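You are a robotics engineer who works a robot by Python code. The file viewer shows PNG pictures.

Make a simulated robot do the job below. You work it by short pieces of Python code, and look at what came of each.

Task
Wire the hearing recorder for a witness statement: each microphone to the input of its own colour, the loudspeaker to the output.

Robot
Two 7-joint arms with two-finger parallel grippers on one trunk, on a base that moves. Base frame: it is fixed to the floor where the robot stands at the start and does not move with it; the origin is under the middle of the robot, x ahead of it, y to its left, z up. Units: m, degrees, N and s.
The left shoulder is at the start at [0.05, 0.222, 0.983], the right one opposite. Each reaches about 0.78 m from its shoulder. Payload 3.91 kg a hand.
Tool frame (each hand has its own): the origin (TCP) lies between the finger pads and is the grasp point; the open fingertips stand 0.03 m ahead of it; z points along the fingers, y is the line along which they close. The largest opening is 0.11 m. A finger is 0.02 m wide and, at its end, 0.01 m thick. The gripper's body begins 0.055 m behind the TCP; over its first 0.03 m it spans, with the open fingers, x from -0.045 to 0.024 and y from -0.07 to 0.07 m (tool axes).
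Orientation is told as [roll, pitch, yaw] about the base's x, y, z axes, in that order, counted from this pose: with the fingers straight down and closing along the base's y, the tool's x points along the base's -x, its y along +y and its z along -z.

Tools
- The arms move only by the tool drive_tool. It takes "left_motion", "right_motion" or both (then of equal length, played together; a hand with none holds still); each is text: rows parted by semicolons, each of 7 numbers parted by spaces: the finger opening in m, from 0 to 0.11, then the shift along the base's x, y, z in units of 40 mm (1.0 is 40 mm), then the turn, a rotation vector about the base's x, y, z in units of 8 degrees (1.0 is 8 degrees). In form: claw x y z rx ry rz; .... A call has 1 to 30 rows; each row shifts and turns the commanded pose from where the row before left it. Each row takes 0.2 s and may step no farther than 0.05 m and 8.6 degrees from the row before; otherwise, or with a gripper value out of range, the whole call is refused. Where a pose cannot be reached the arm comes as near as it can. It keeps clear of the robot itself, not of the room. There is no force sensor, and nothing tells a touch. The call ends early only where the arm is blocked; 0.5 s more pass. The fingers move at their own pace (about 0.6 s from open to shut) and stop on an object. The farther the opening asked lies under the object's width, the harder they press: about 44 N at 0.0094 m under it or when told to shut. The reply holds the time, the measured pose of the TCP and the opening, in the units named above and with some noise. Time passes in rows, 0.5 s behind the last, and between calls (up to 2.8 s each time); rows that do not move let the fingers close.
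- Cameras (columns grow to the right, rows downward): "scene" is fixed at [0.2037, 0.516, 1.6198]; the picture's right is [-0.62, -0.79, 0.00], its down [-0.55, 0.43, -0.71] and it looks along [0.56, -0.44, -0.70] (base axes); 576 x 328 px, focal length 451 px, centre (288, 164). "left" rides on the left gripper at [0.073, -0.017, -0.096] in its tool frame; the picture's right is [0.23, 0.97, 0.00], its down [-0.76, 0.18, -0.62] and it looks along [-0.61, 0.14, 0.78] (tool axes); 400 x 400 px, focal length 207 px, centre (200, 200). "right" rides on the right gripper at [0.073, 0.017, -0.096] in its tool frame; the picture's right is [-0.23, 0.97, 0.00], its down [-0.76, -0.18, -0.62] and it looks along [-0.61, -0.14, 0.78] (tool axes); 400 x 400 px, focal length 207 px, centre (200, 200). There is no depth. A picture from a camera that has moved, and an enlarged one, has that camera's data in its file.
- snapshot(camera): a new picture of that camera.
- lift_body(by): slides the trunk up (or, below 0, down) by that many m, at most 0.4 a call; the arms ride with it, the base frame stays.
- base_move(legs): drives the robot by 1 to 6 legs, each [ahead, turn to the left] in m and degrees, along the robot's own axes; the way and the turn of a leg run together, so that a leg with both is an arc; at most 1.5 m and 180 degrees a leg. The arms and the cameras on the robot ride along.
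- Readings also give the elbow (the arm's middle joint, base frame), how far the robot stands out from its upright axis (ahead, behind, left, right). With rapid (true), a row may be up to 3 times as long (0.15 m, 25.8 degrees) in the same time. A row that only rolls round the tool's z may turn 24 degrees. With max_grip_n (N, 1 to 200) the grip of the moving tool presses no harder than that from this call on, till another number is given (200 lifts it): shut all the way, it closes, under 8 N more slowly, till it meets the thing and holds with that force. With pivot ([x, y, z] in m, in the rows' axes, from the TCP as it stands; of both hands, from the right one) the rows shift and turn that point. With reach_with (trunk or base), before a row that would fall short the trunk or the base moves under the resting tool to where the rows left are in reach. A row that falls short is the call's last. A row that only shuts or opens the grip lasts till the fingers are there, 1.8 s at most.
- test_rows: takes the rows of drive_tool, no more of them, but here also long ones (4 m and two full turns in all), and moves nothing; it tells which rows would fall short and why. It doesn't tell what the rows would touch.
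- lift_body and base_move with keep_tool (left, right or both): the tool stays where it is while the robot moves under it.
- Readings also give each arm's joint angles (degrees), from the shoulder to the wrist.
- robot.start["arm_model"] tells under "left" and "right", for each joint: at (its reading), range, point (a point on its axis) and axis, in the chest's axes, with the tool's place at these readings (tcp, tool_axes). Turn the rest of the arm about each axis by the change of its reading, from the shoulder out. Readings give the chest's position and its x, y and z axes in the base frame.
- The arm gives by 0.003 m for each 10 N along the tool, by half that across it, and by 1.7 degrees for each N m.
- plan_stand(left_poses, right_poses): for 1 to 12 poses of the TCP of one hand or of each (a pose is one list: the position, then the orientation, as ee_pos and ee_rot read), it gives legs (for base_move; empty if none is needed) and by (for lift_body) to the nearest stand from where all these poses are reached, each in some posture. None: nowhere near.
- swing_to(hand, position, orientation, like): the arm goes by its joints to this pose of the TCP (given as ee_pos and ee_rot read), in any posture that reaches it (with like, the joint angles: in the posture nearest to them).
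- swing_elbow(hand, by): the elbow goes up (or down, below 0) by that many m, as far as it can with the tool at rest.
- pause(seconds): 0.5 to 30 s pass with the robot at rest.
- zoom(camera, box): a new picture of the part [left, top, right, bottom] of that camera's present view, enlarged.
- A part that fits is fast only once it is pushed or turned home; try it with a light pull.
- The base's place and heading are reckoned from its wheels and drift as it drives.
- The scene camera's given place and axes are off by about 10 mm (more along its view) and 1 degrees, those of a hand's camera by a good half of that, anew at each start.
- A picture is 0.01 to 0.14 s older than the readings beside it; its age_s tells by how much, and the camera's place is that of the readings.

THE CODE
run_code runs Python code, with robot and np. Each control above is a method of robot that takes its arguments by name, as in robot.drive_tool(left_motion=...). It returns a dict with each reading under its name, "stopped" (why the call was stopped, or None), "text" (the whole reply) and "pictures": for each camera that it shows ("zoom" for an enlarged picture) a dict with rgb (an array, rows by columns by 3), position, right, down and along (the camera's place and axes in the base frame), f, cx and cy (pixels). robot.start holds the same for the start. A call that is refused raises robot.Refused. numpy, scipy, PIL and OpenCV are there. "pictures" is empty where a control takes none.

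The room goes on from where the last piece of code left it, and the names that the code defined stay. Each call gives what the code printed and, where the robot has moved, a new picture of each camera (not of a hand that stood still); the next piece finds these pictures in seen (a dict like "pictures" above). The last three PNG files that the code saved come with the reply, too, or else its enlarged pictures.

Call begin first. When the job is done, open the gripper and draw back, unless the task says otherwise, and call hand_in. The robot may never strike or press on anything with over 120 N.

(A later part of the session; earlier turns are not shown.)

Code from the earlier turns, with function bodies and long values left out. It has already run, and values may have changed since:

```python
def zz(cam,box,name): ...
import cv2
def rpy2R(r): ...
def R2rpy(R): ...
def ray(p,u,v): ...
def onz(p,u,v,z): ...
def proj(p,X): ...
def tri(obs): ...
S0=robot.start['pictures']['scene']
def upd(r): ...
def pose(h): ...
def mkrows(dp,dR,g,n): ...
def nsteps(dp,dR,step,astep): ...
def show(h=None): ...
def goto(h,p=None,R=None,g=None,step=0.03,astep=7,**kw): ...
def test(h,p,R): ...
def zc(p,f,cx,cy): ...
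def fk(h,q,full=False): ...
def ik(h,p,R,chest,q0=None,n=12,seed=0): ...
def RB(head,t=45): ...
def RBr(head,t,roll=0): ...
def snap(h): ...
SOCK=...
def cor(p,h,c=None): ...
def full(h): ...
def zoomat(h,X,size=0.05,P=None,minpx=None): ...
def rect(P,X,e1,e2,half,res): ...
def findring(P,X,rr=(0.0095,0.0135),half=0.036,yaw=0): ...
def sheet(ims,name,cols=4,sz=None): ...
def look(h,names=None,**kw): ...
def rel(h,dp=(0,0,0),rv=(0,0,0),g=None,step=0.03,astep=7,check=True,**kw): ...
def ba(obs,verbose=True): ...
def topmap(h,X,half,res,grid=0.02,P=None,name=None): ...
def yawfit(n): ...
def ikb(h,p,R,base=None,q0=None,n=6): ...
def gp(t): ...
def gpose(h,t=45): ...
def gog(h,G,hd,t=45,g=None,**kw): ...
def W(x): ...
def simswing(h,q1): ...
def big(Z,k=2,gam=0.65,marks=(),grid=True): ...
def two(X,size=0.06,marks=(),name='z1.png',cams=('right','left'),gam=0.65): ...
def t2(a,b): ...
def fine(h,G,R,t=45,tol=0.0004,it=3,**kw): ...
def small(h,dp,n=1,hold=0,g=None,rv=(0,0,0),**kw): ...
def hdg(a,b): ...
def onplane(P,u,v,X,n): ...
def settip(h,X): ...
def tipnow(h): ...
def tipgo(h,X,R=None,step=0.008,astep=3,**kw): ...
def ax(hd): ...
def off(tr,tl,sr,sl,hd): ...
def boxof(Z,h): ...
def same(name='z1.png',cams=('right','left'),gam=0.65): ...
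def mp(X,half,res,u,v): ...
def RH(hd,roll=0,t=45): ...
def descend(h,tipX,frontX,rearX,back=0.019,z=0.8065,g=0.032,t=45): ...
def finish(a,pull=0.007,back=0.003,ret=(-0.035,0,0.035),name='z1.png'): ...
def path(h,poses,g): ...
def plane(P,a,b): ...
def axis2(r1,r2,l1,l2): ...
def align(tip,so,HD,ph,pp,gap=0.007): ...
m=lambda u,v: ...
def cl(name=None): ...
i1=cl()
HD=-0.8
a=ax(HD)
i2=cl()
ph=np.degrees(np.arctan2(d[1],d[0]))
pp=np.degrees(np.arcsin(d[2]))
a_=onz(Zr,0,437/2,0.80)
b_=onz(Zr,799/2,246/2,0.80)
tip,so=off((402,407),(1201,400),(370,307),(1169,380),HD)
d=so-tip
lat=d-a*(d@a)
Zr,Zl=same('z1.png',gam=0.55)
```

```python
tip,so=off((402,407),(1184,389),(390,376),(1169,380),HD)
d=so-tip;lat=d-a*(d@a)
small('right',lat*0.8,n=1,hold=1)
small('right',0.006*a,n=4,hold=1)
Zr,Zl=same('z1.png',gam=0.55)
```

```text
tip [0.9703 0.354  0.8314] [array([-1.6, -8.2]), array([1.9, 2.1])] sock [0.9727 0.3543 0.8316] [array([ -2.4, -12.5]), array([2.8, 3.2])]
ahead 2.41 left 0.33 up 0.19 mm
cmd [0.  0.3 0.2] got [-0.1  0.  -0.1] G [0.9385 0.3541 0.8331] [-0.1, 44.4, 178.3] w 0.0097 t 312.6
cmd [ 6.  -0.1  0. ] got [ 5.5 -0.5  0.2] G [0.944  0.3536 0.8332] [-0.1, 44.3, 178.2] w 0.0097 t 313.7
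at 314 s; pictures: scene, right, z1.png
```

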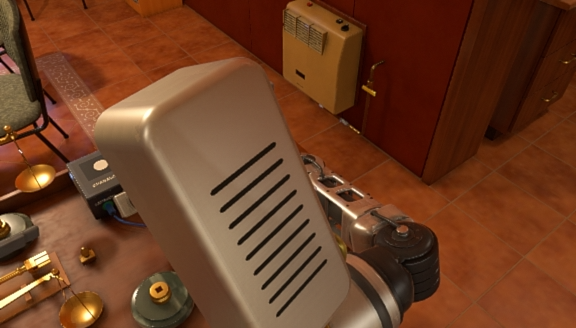

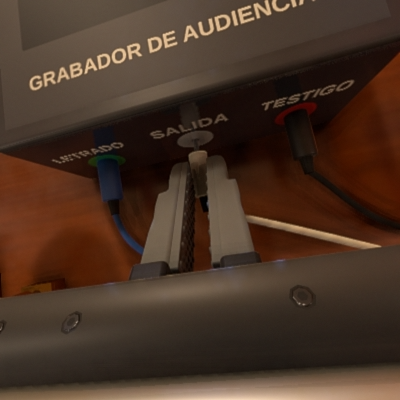

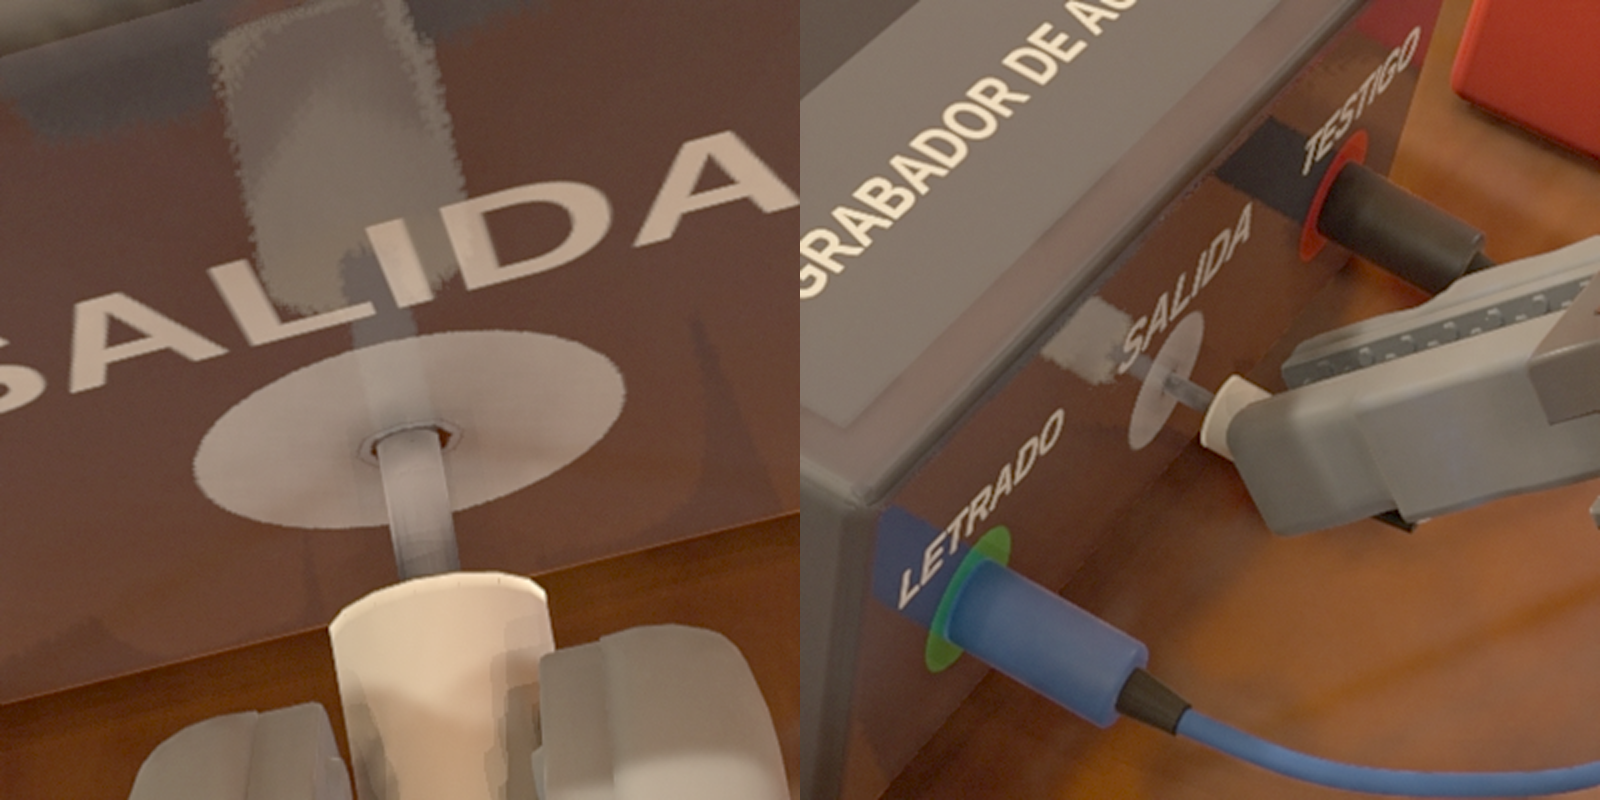

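```python
small('right',0.011*a,n=7,hold=1)
Zr,Zl=same('z1.png',gam=0.55)
small('right',0.003*a,n=3,hold=1)
Zr,Zl=same('z2.png',gam=0.55)
small('right',0.002*a,n=3,hold=1)
Zr,Zl=same('z3.png',gam=0.55)
```

```text
cmd [11.  -0.2  0. ] got [6.4 0.2 1.5] G [0.9503 0.3538 0.8348] [0.3, 43.5, 178.2] w 0.0097 t 315.6
cmd [ 3. -0.  0.] got [ 4.   0.2 -1.9] G [0.9543 0.3541 0.8329] [0.2, 43.7, 178.2] w 0.0097 t 316.6
cmd [ 2. -0.  0.] got [-0.   0.1  0.1] G [0.9543 0.3542 0.833 ] [0.3, 43.4, 178.3] w 0.0097 t 317.5
at 318 s; pictures: scene, right, z1.png, z2.png, z3.png
```

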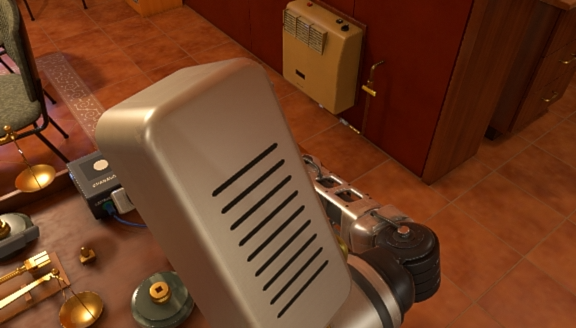

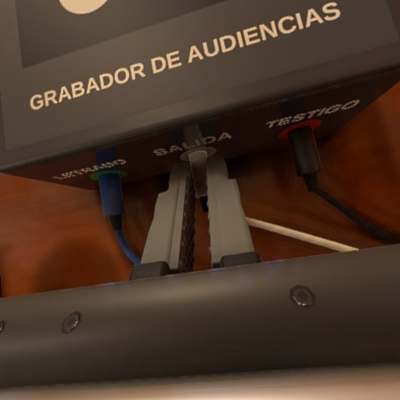

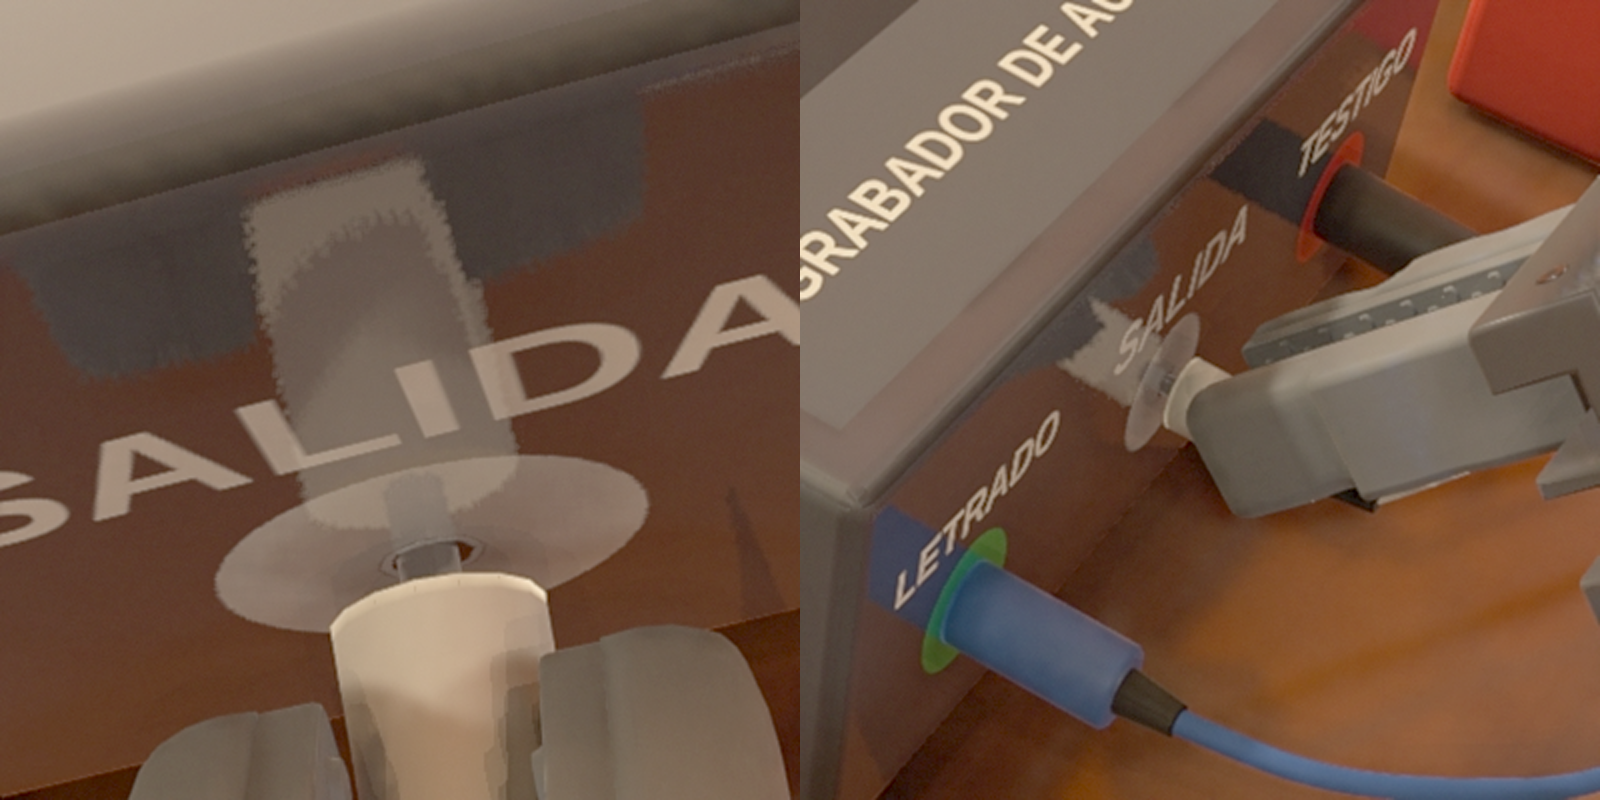

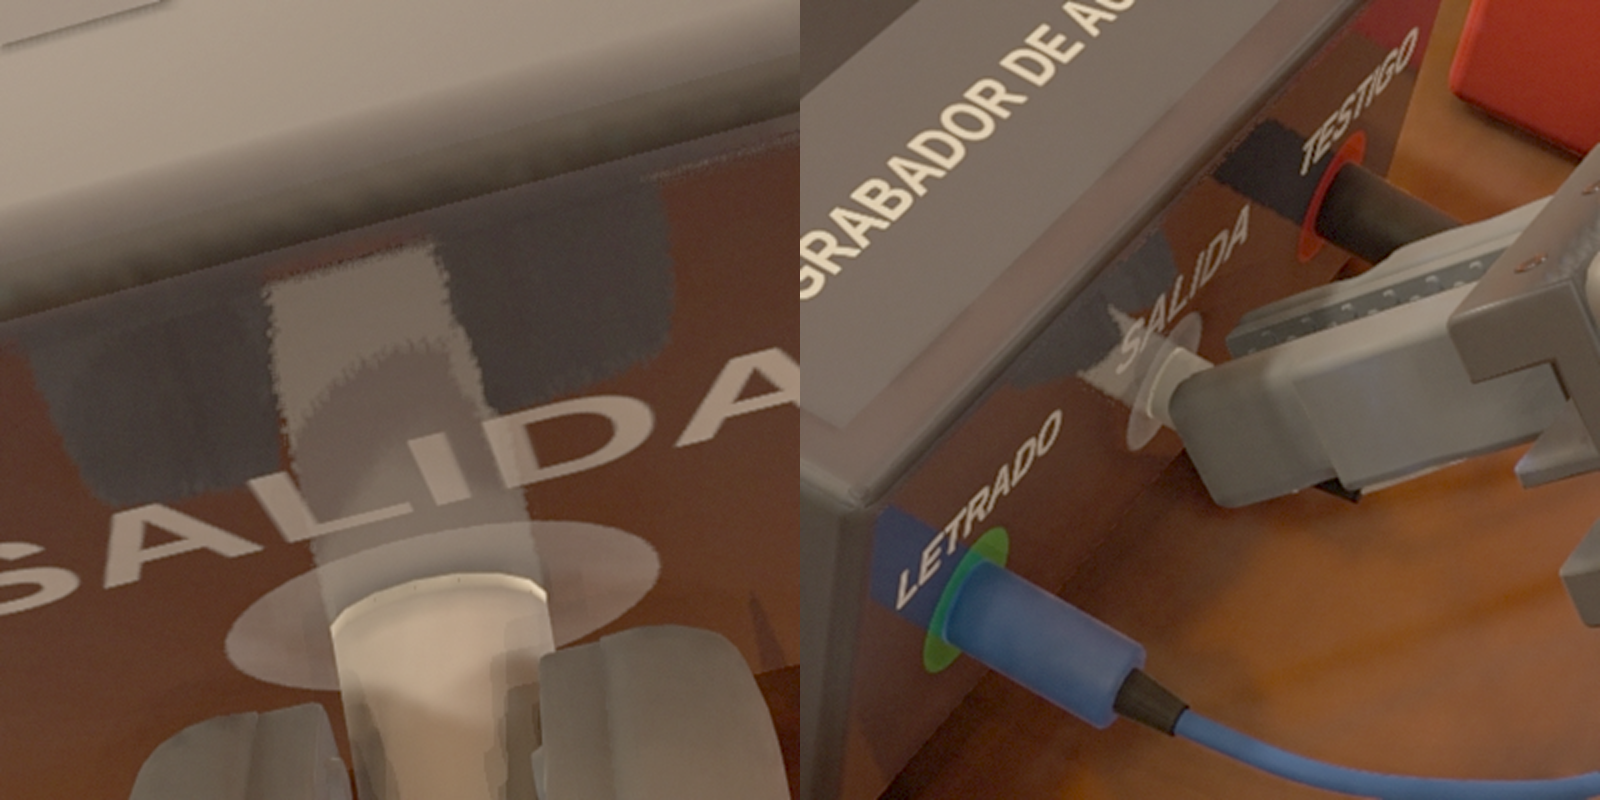

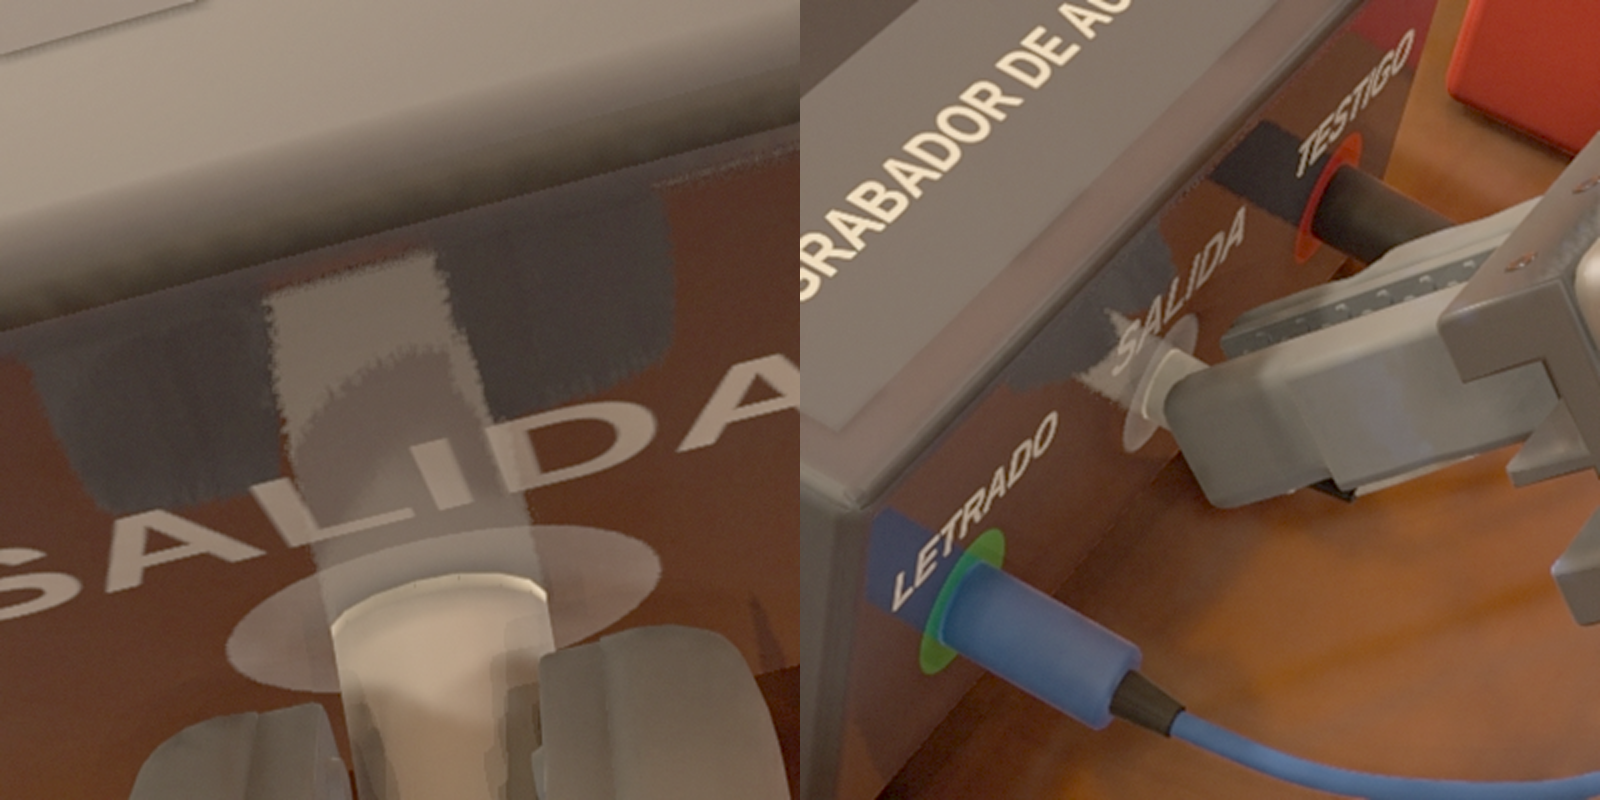

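```python
finish(a,pull=0.008,back=0.003,ret=(-0.03,0,0.045))
Zr,Zl=two(so-[0.02,0,0],size=0.1,name='z2.png',gam=0.55)
gog('right',[0.82,0.33,0.93],0)
goto('right',[0.76,0.21,1.03],RB(12,45),g=0.11);show('right')
upd(robot.pause(seconds=3))
topmap('right',[0.87,0.2,0.815],0.27,0.0006,0.05,name='z3.png',P=full('right'));
```

```text
cmd [-8.   0.1 -0. ] got [ 0.  -0.1 -0.4] G [0.9543 0.354  0.8326] [0.1, 44.2, 178.2] w 0.0097 t 318.8
cmd [ 3. -0.  0.] got [ 0.1 -0.   0.1] G [0.9544 0.354  0.8327] [0.2, 44.1, 178.2] w 0.0097 t 319.5
cmd [0 0 0] got [0.2 0.8 2.6] G [0.9546 0.3548 0.8353] [0.2, 44.1, 178.2] w 0.0317 t 320.3
cmd [-30.   0.  45.] got [-29.7  -0.2  43.9] G [0.9248 0.3546 0.8792] [0.1, 44.0, 178.1] w 0.0317 t 321.6
right [0.7589, 0.2089, 1.0297] [-0.1, 44.9, -167.9] w 0.1101 q [85.8, 54.4, -61.5, 133.4, -115.2, 90.3, 61.9] elb [0.571, -0.0807, 1.0599]
at 327 s; pictures: scene, right, z1.png, z2.png, z3.png
```

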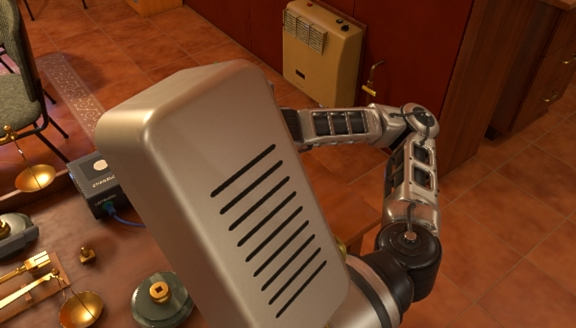

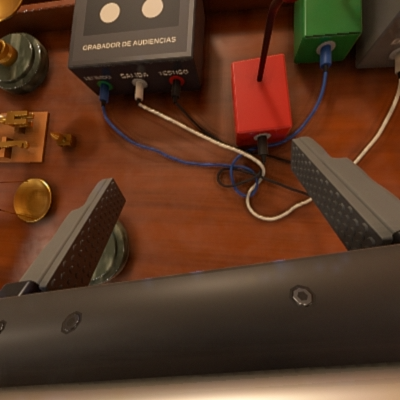

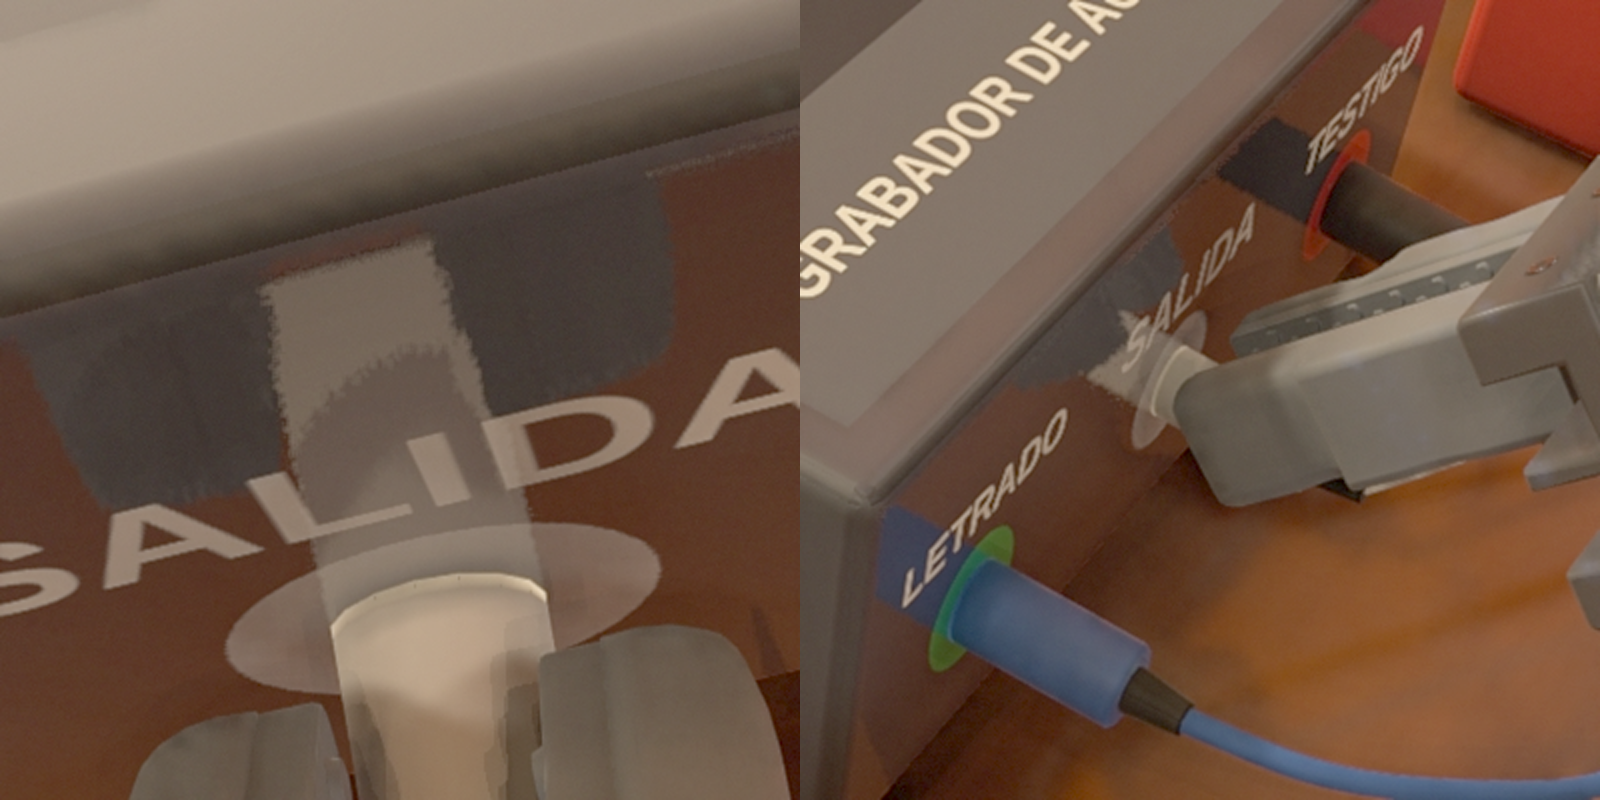

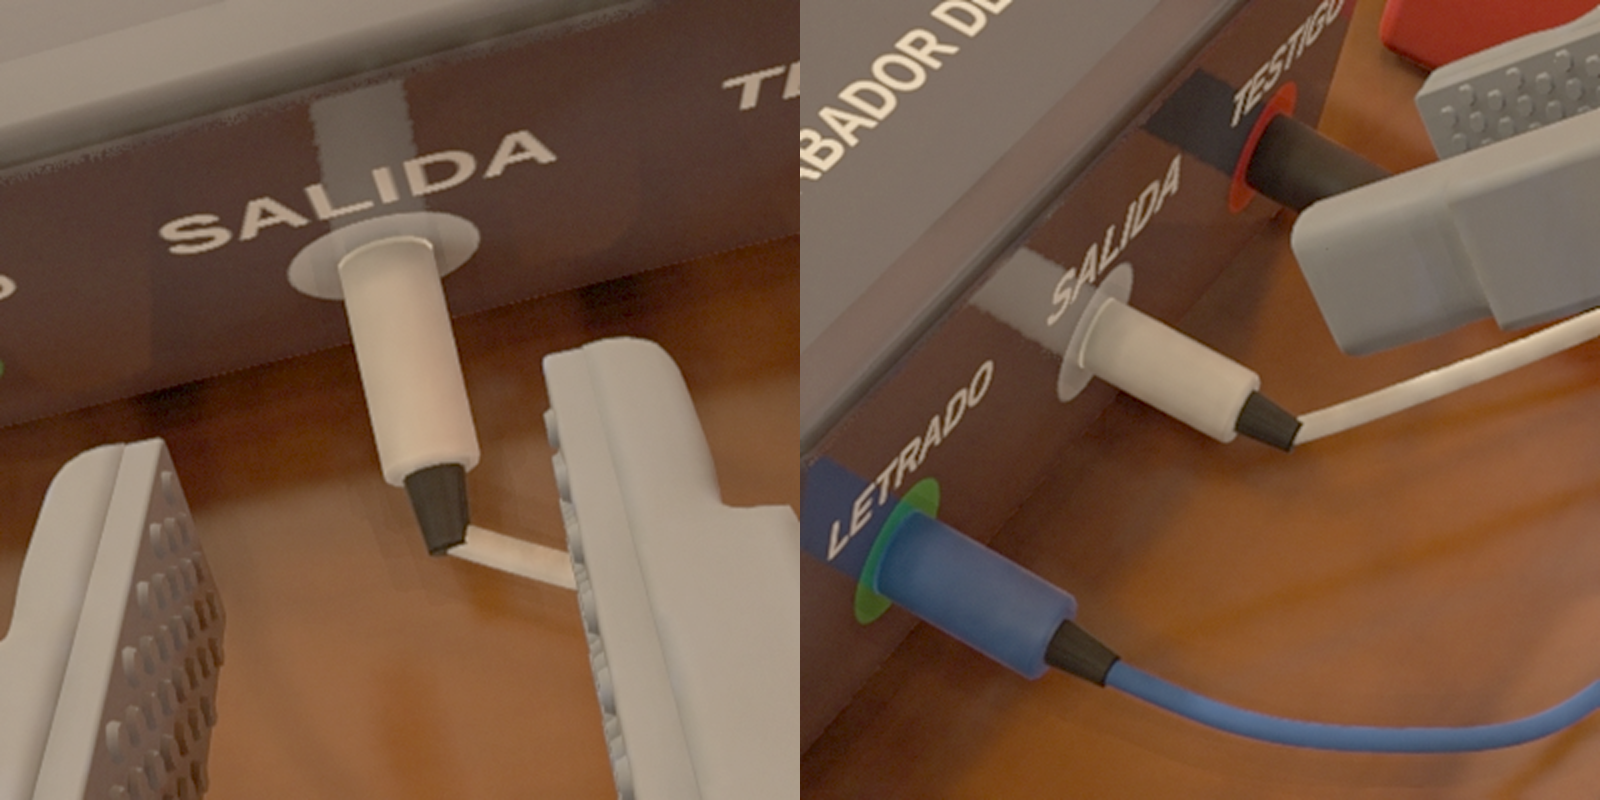

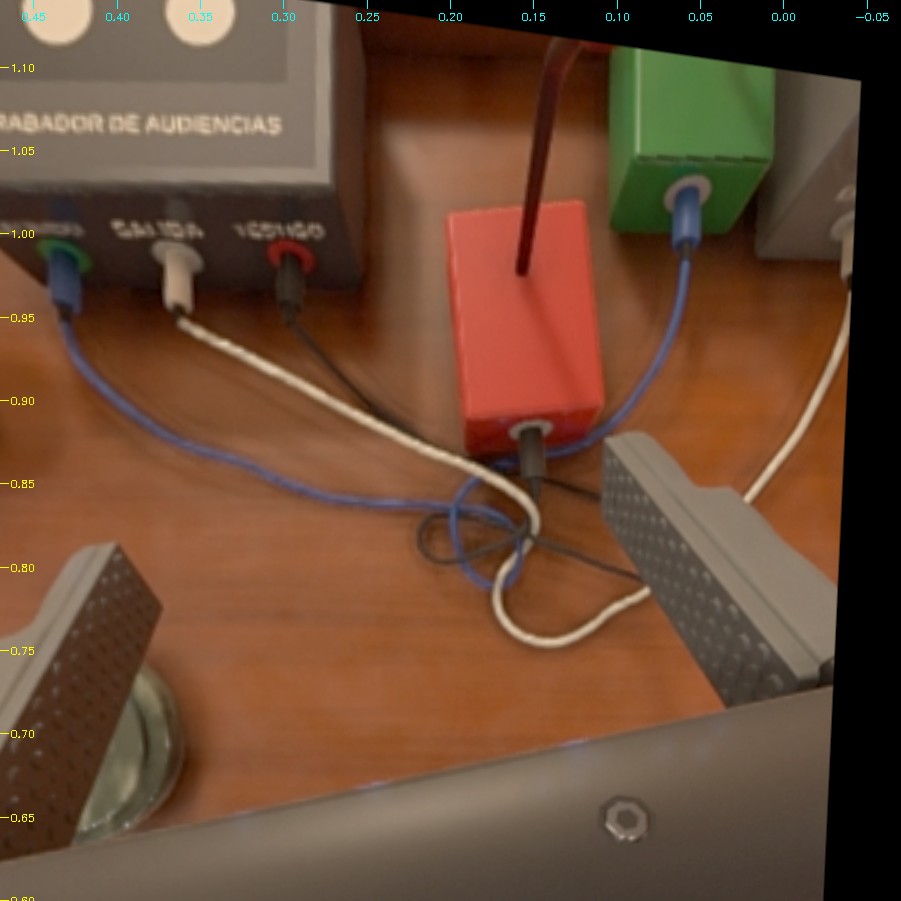

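```python
ims=[]
for n in ['letrado','salida','testigo']:
    ims.append(big(zoomat('left',SOCK[n]-[0.01,0,0],0.05),1,0.55))
goto('right',[0.79,0.08,1.0],RB(0,40))
upd(robot.pause(seconds=0.5))
ims.append(big(zoomat('right',SOCK['rmic']-[0.008,0,0],0.05),1,0.55))
goto('right',[0.80,0.01,0.97],RB(0,45))
goto('right',[0.92,0.0,0.93],RB(0,45),g=0.07)
upd(robot.pause(seconds=0.5))
for n in ['gmic','spk']:
    ims.append(big(zoomat('right',SOCK[n]-[0.01,0,0],0.05),1,0.55))
sheet(ims,'z1.png',3)
goto('right',[0.78,0.0,0.98],RB(0,45),g=0.11);show('right')
```

```text
right [0.7799, 0.0002, 0.9804] [-0.2, 45.2, 180.0] w 0.1102 q [70.7, 90.0, -60.6, 125.1, -112.0, 62.1, 41.0] elb [0.4019, -0.1489, 1.0729]
at 334 s; pictures: scene, right, z1.png
```

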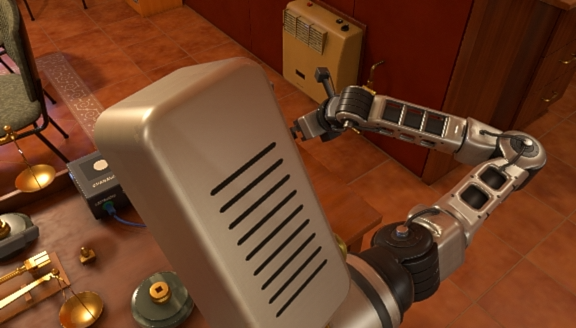

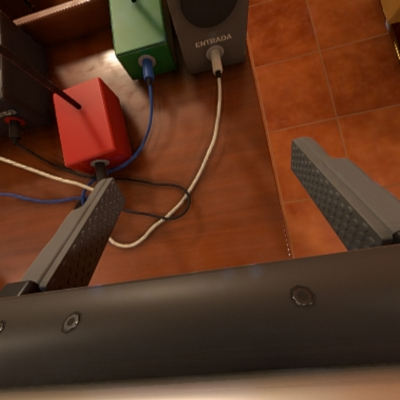

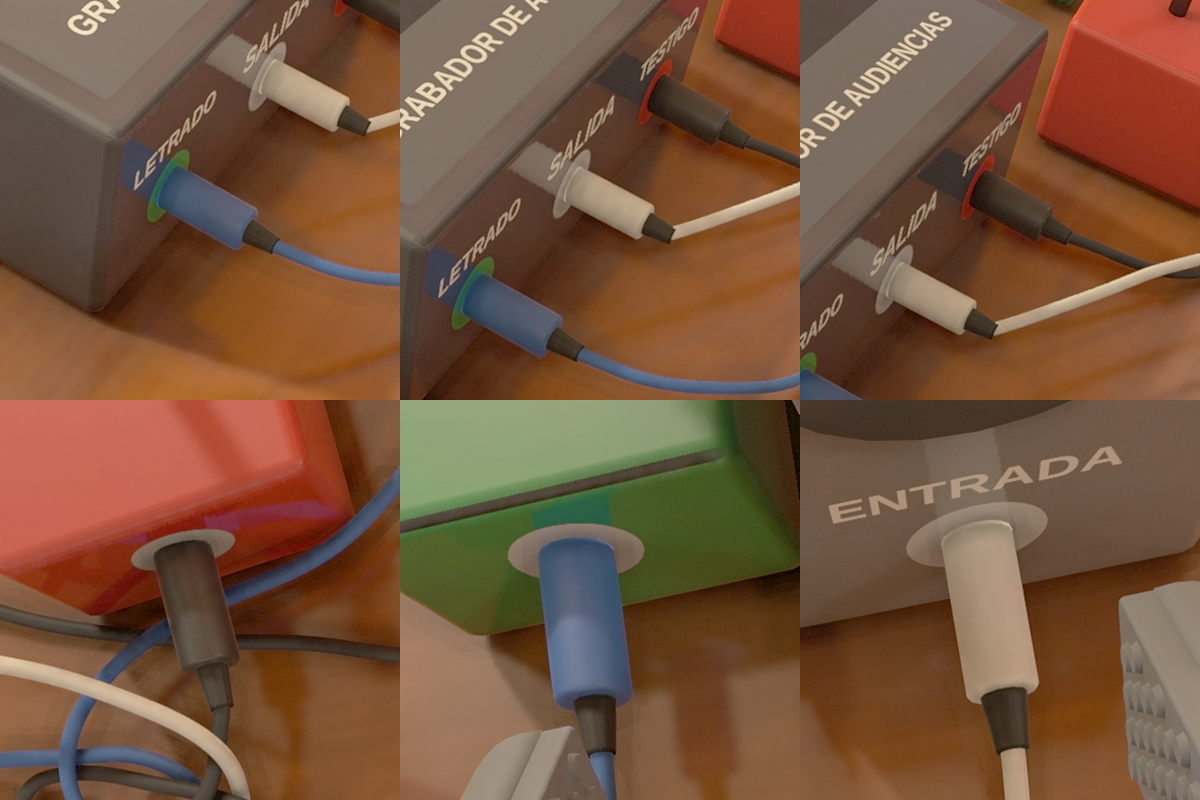

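```python
goto('right',[0.74,0.0,1.10],RB(0,50))
goto('left',[0.84,0.56,1.14])
r=upd(robot.base_move(legs=[[-0.40,0]]));show()
upd(robot.pause(seconds=3))
A=robot.snapshot(camera='scene')['pictures']['scene']['rgb']
up=lambda x:cv2.resize(x[40:328,0:400],None,fx=2,fy=2,interpolation=cv2.INTER_CUBIC)
sheet([up(S0['rgb']),up(A)],'z1.png')
```

```text
left [0.4481, 0.5568, 1.1419] [0.0, 69.8, 112.2] w 0.1097 q [87.1, 58.4, -58.7, 90.8, -51.2, 60.4, -37.0] elb [0.1559, 0.8346, 1.0686]
right [0.3492, -0.0014, 1.0992] [0.3, 49.9, -179.6] w 0.1102 q [81.5, 91.1, -45.9, 126.0, -98.1, 78.0, 36.3] elb [0.0045, -0.153, 1.0803]
at 342 s; pictures: scene, right, left, z1.png
```

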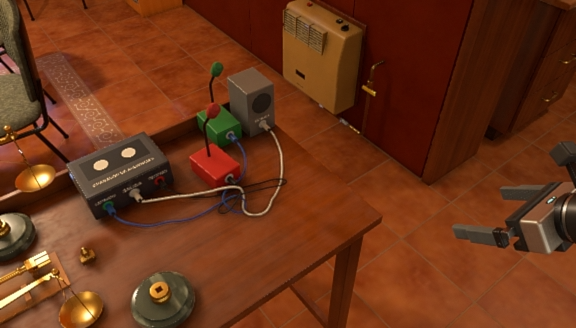

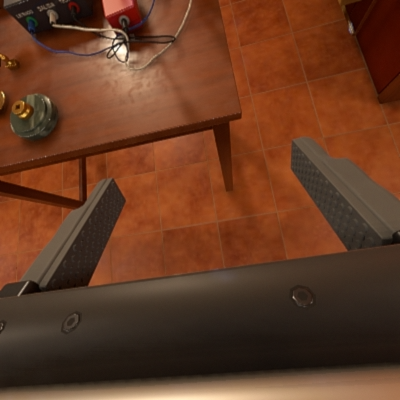

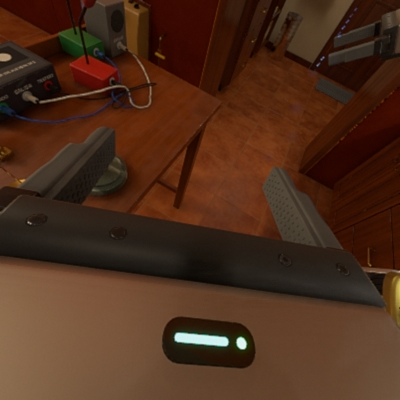

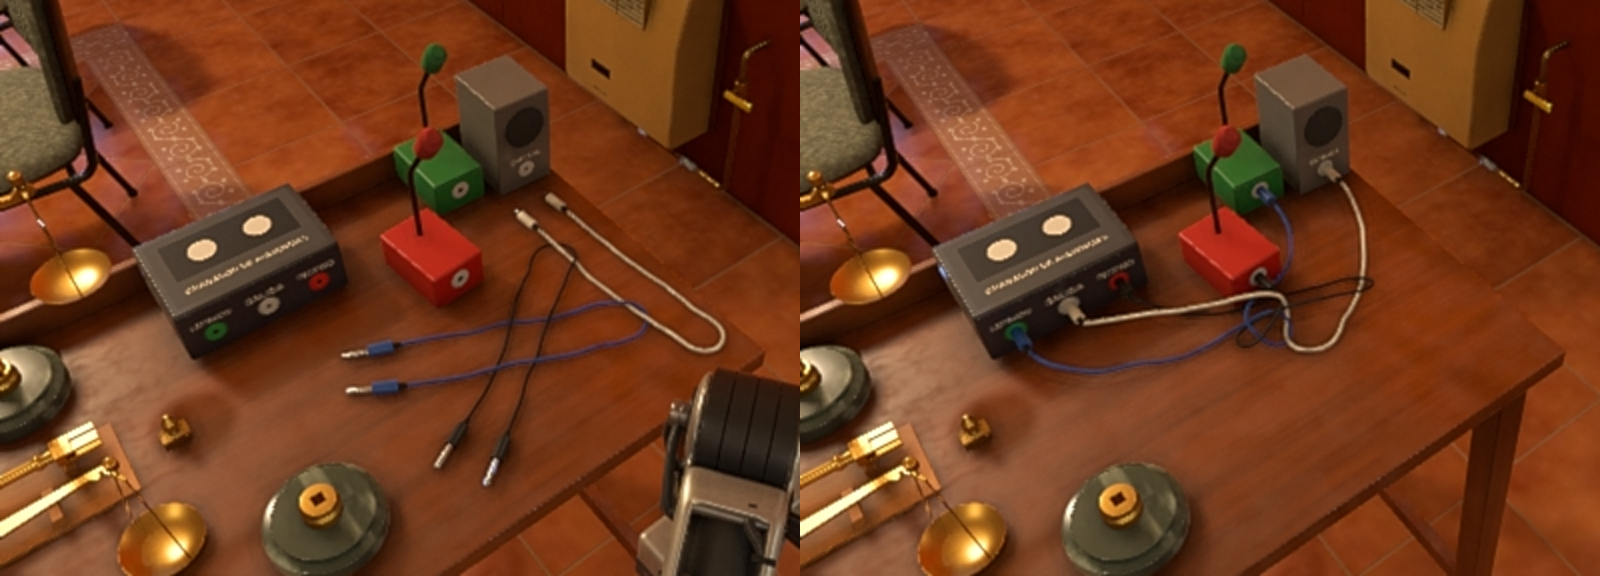

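Request:
hand_in()

```text
Handed in.
```

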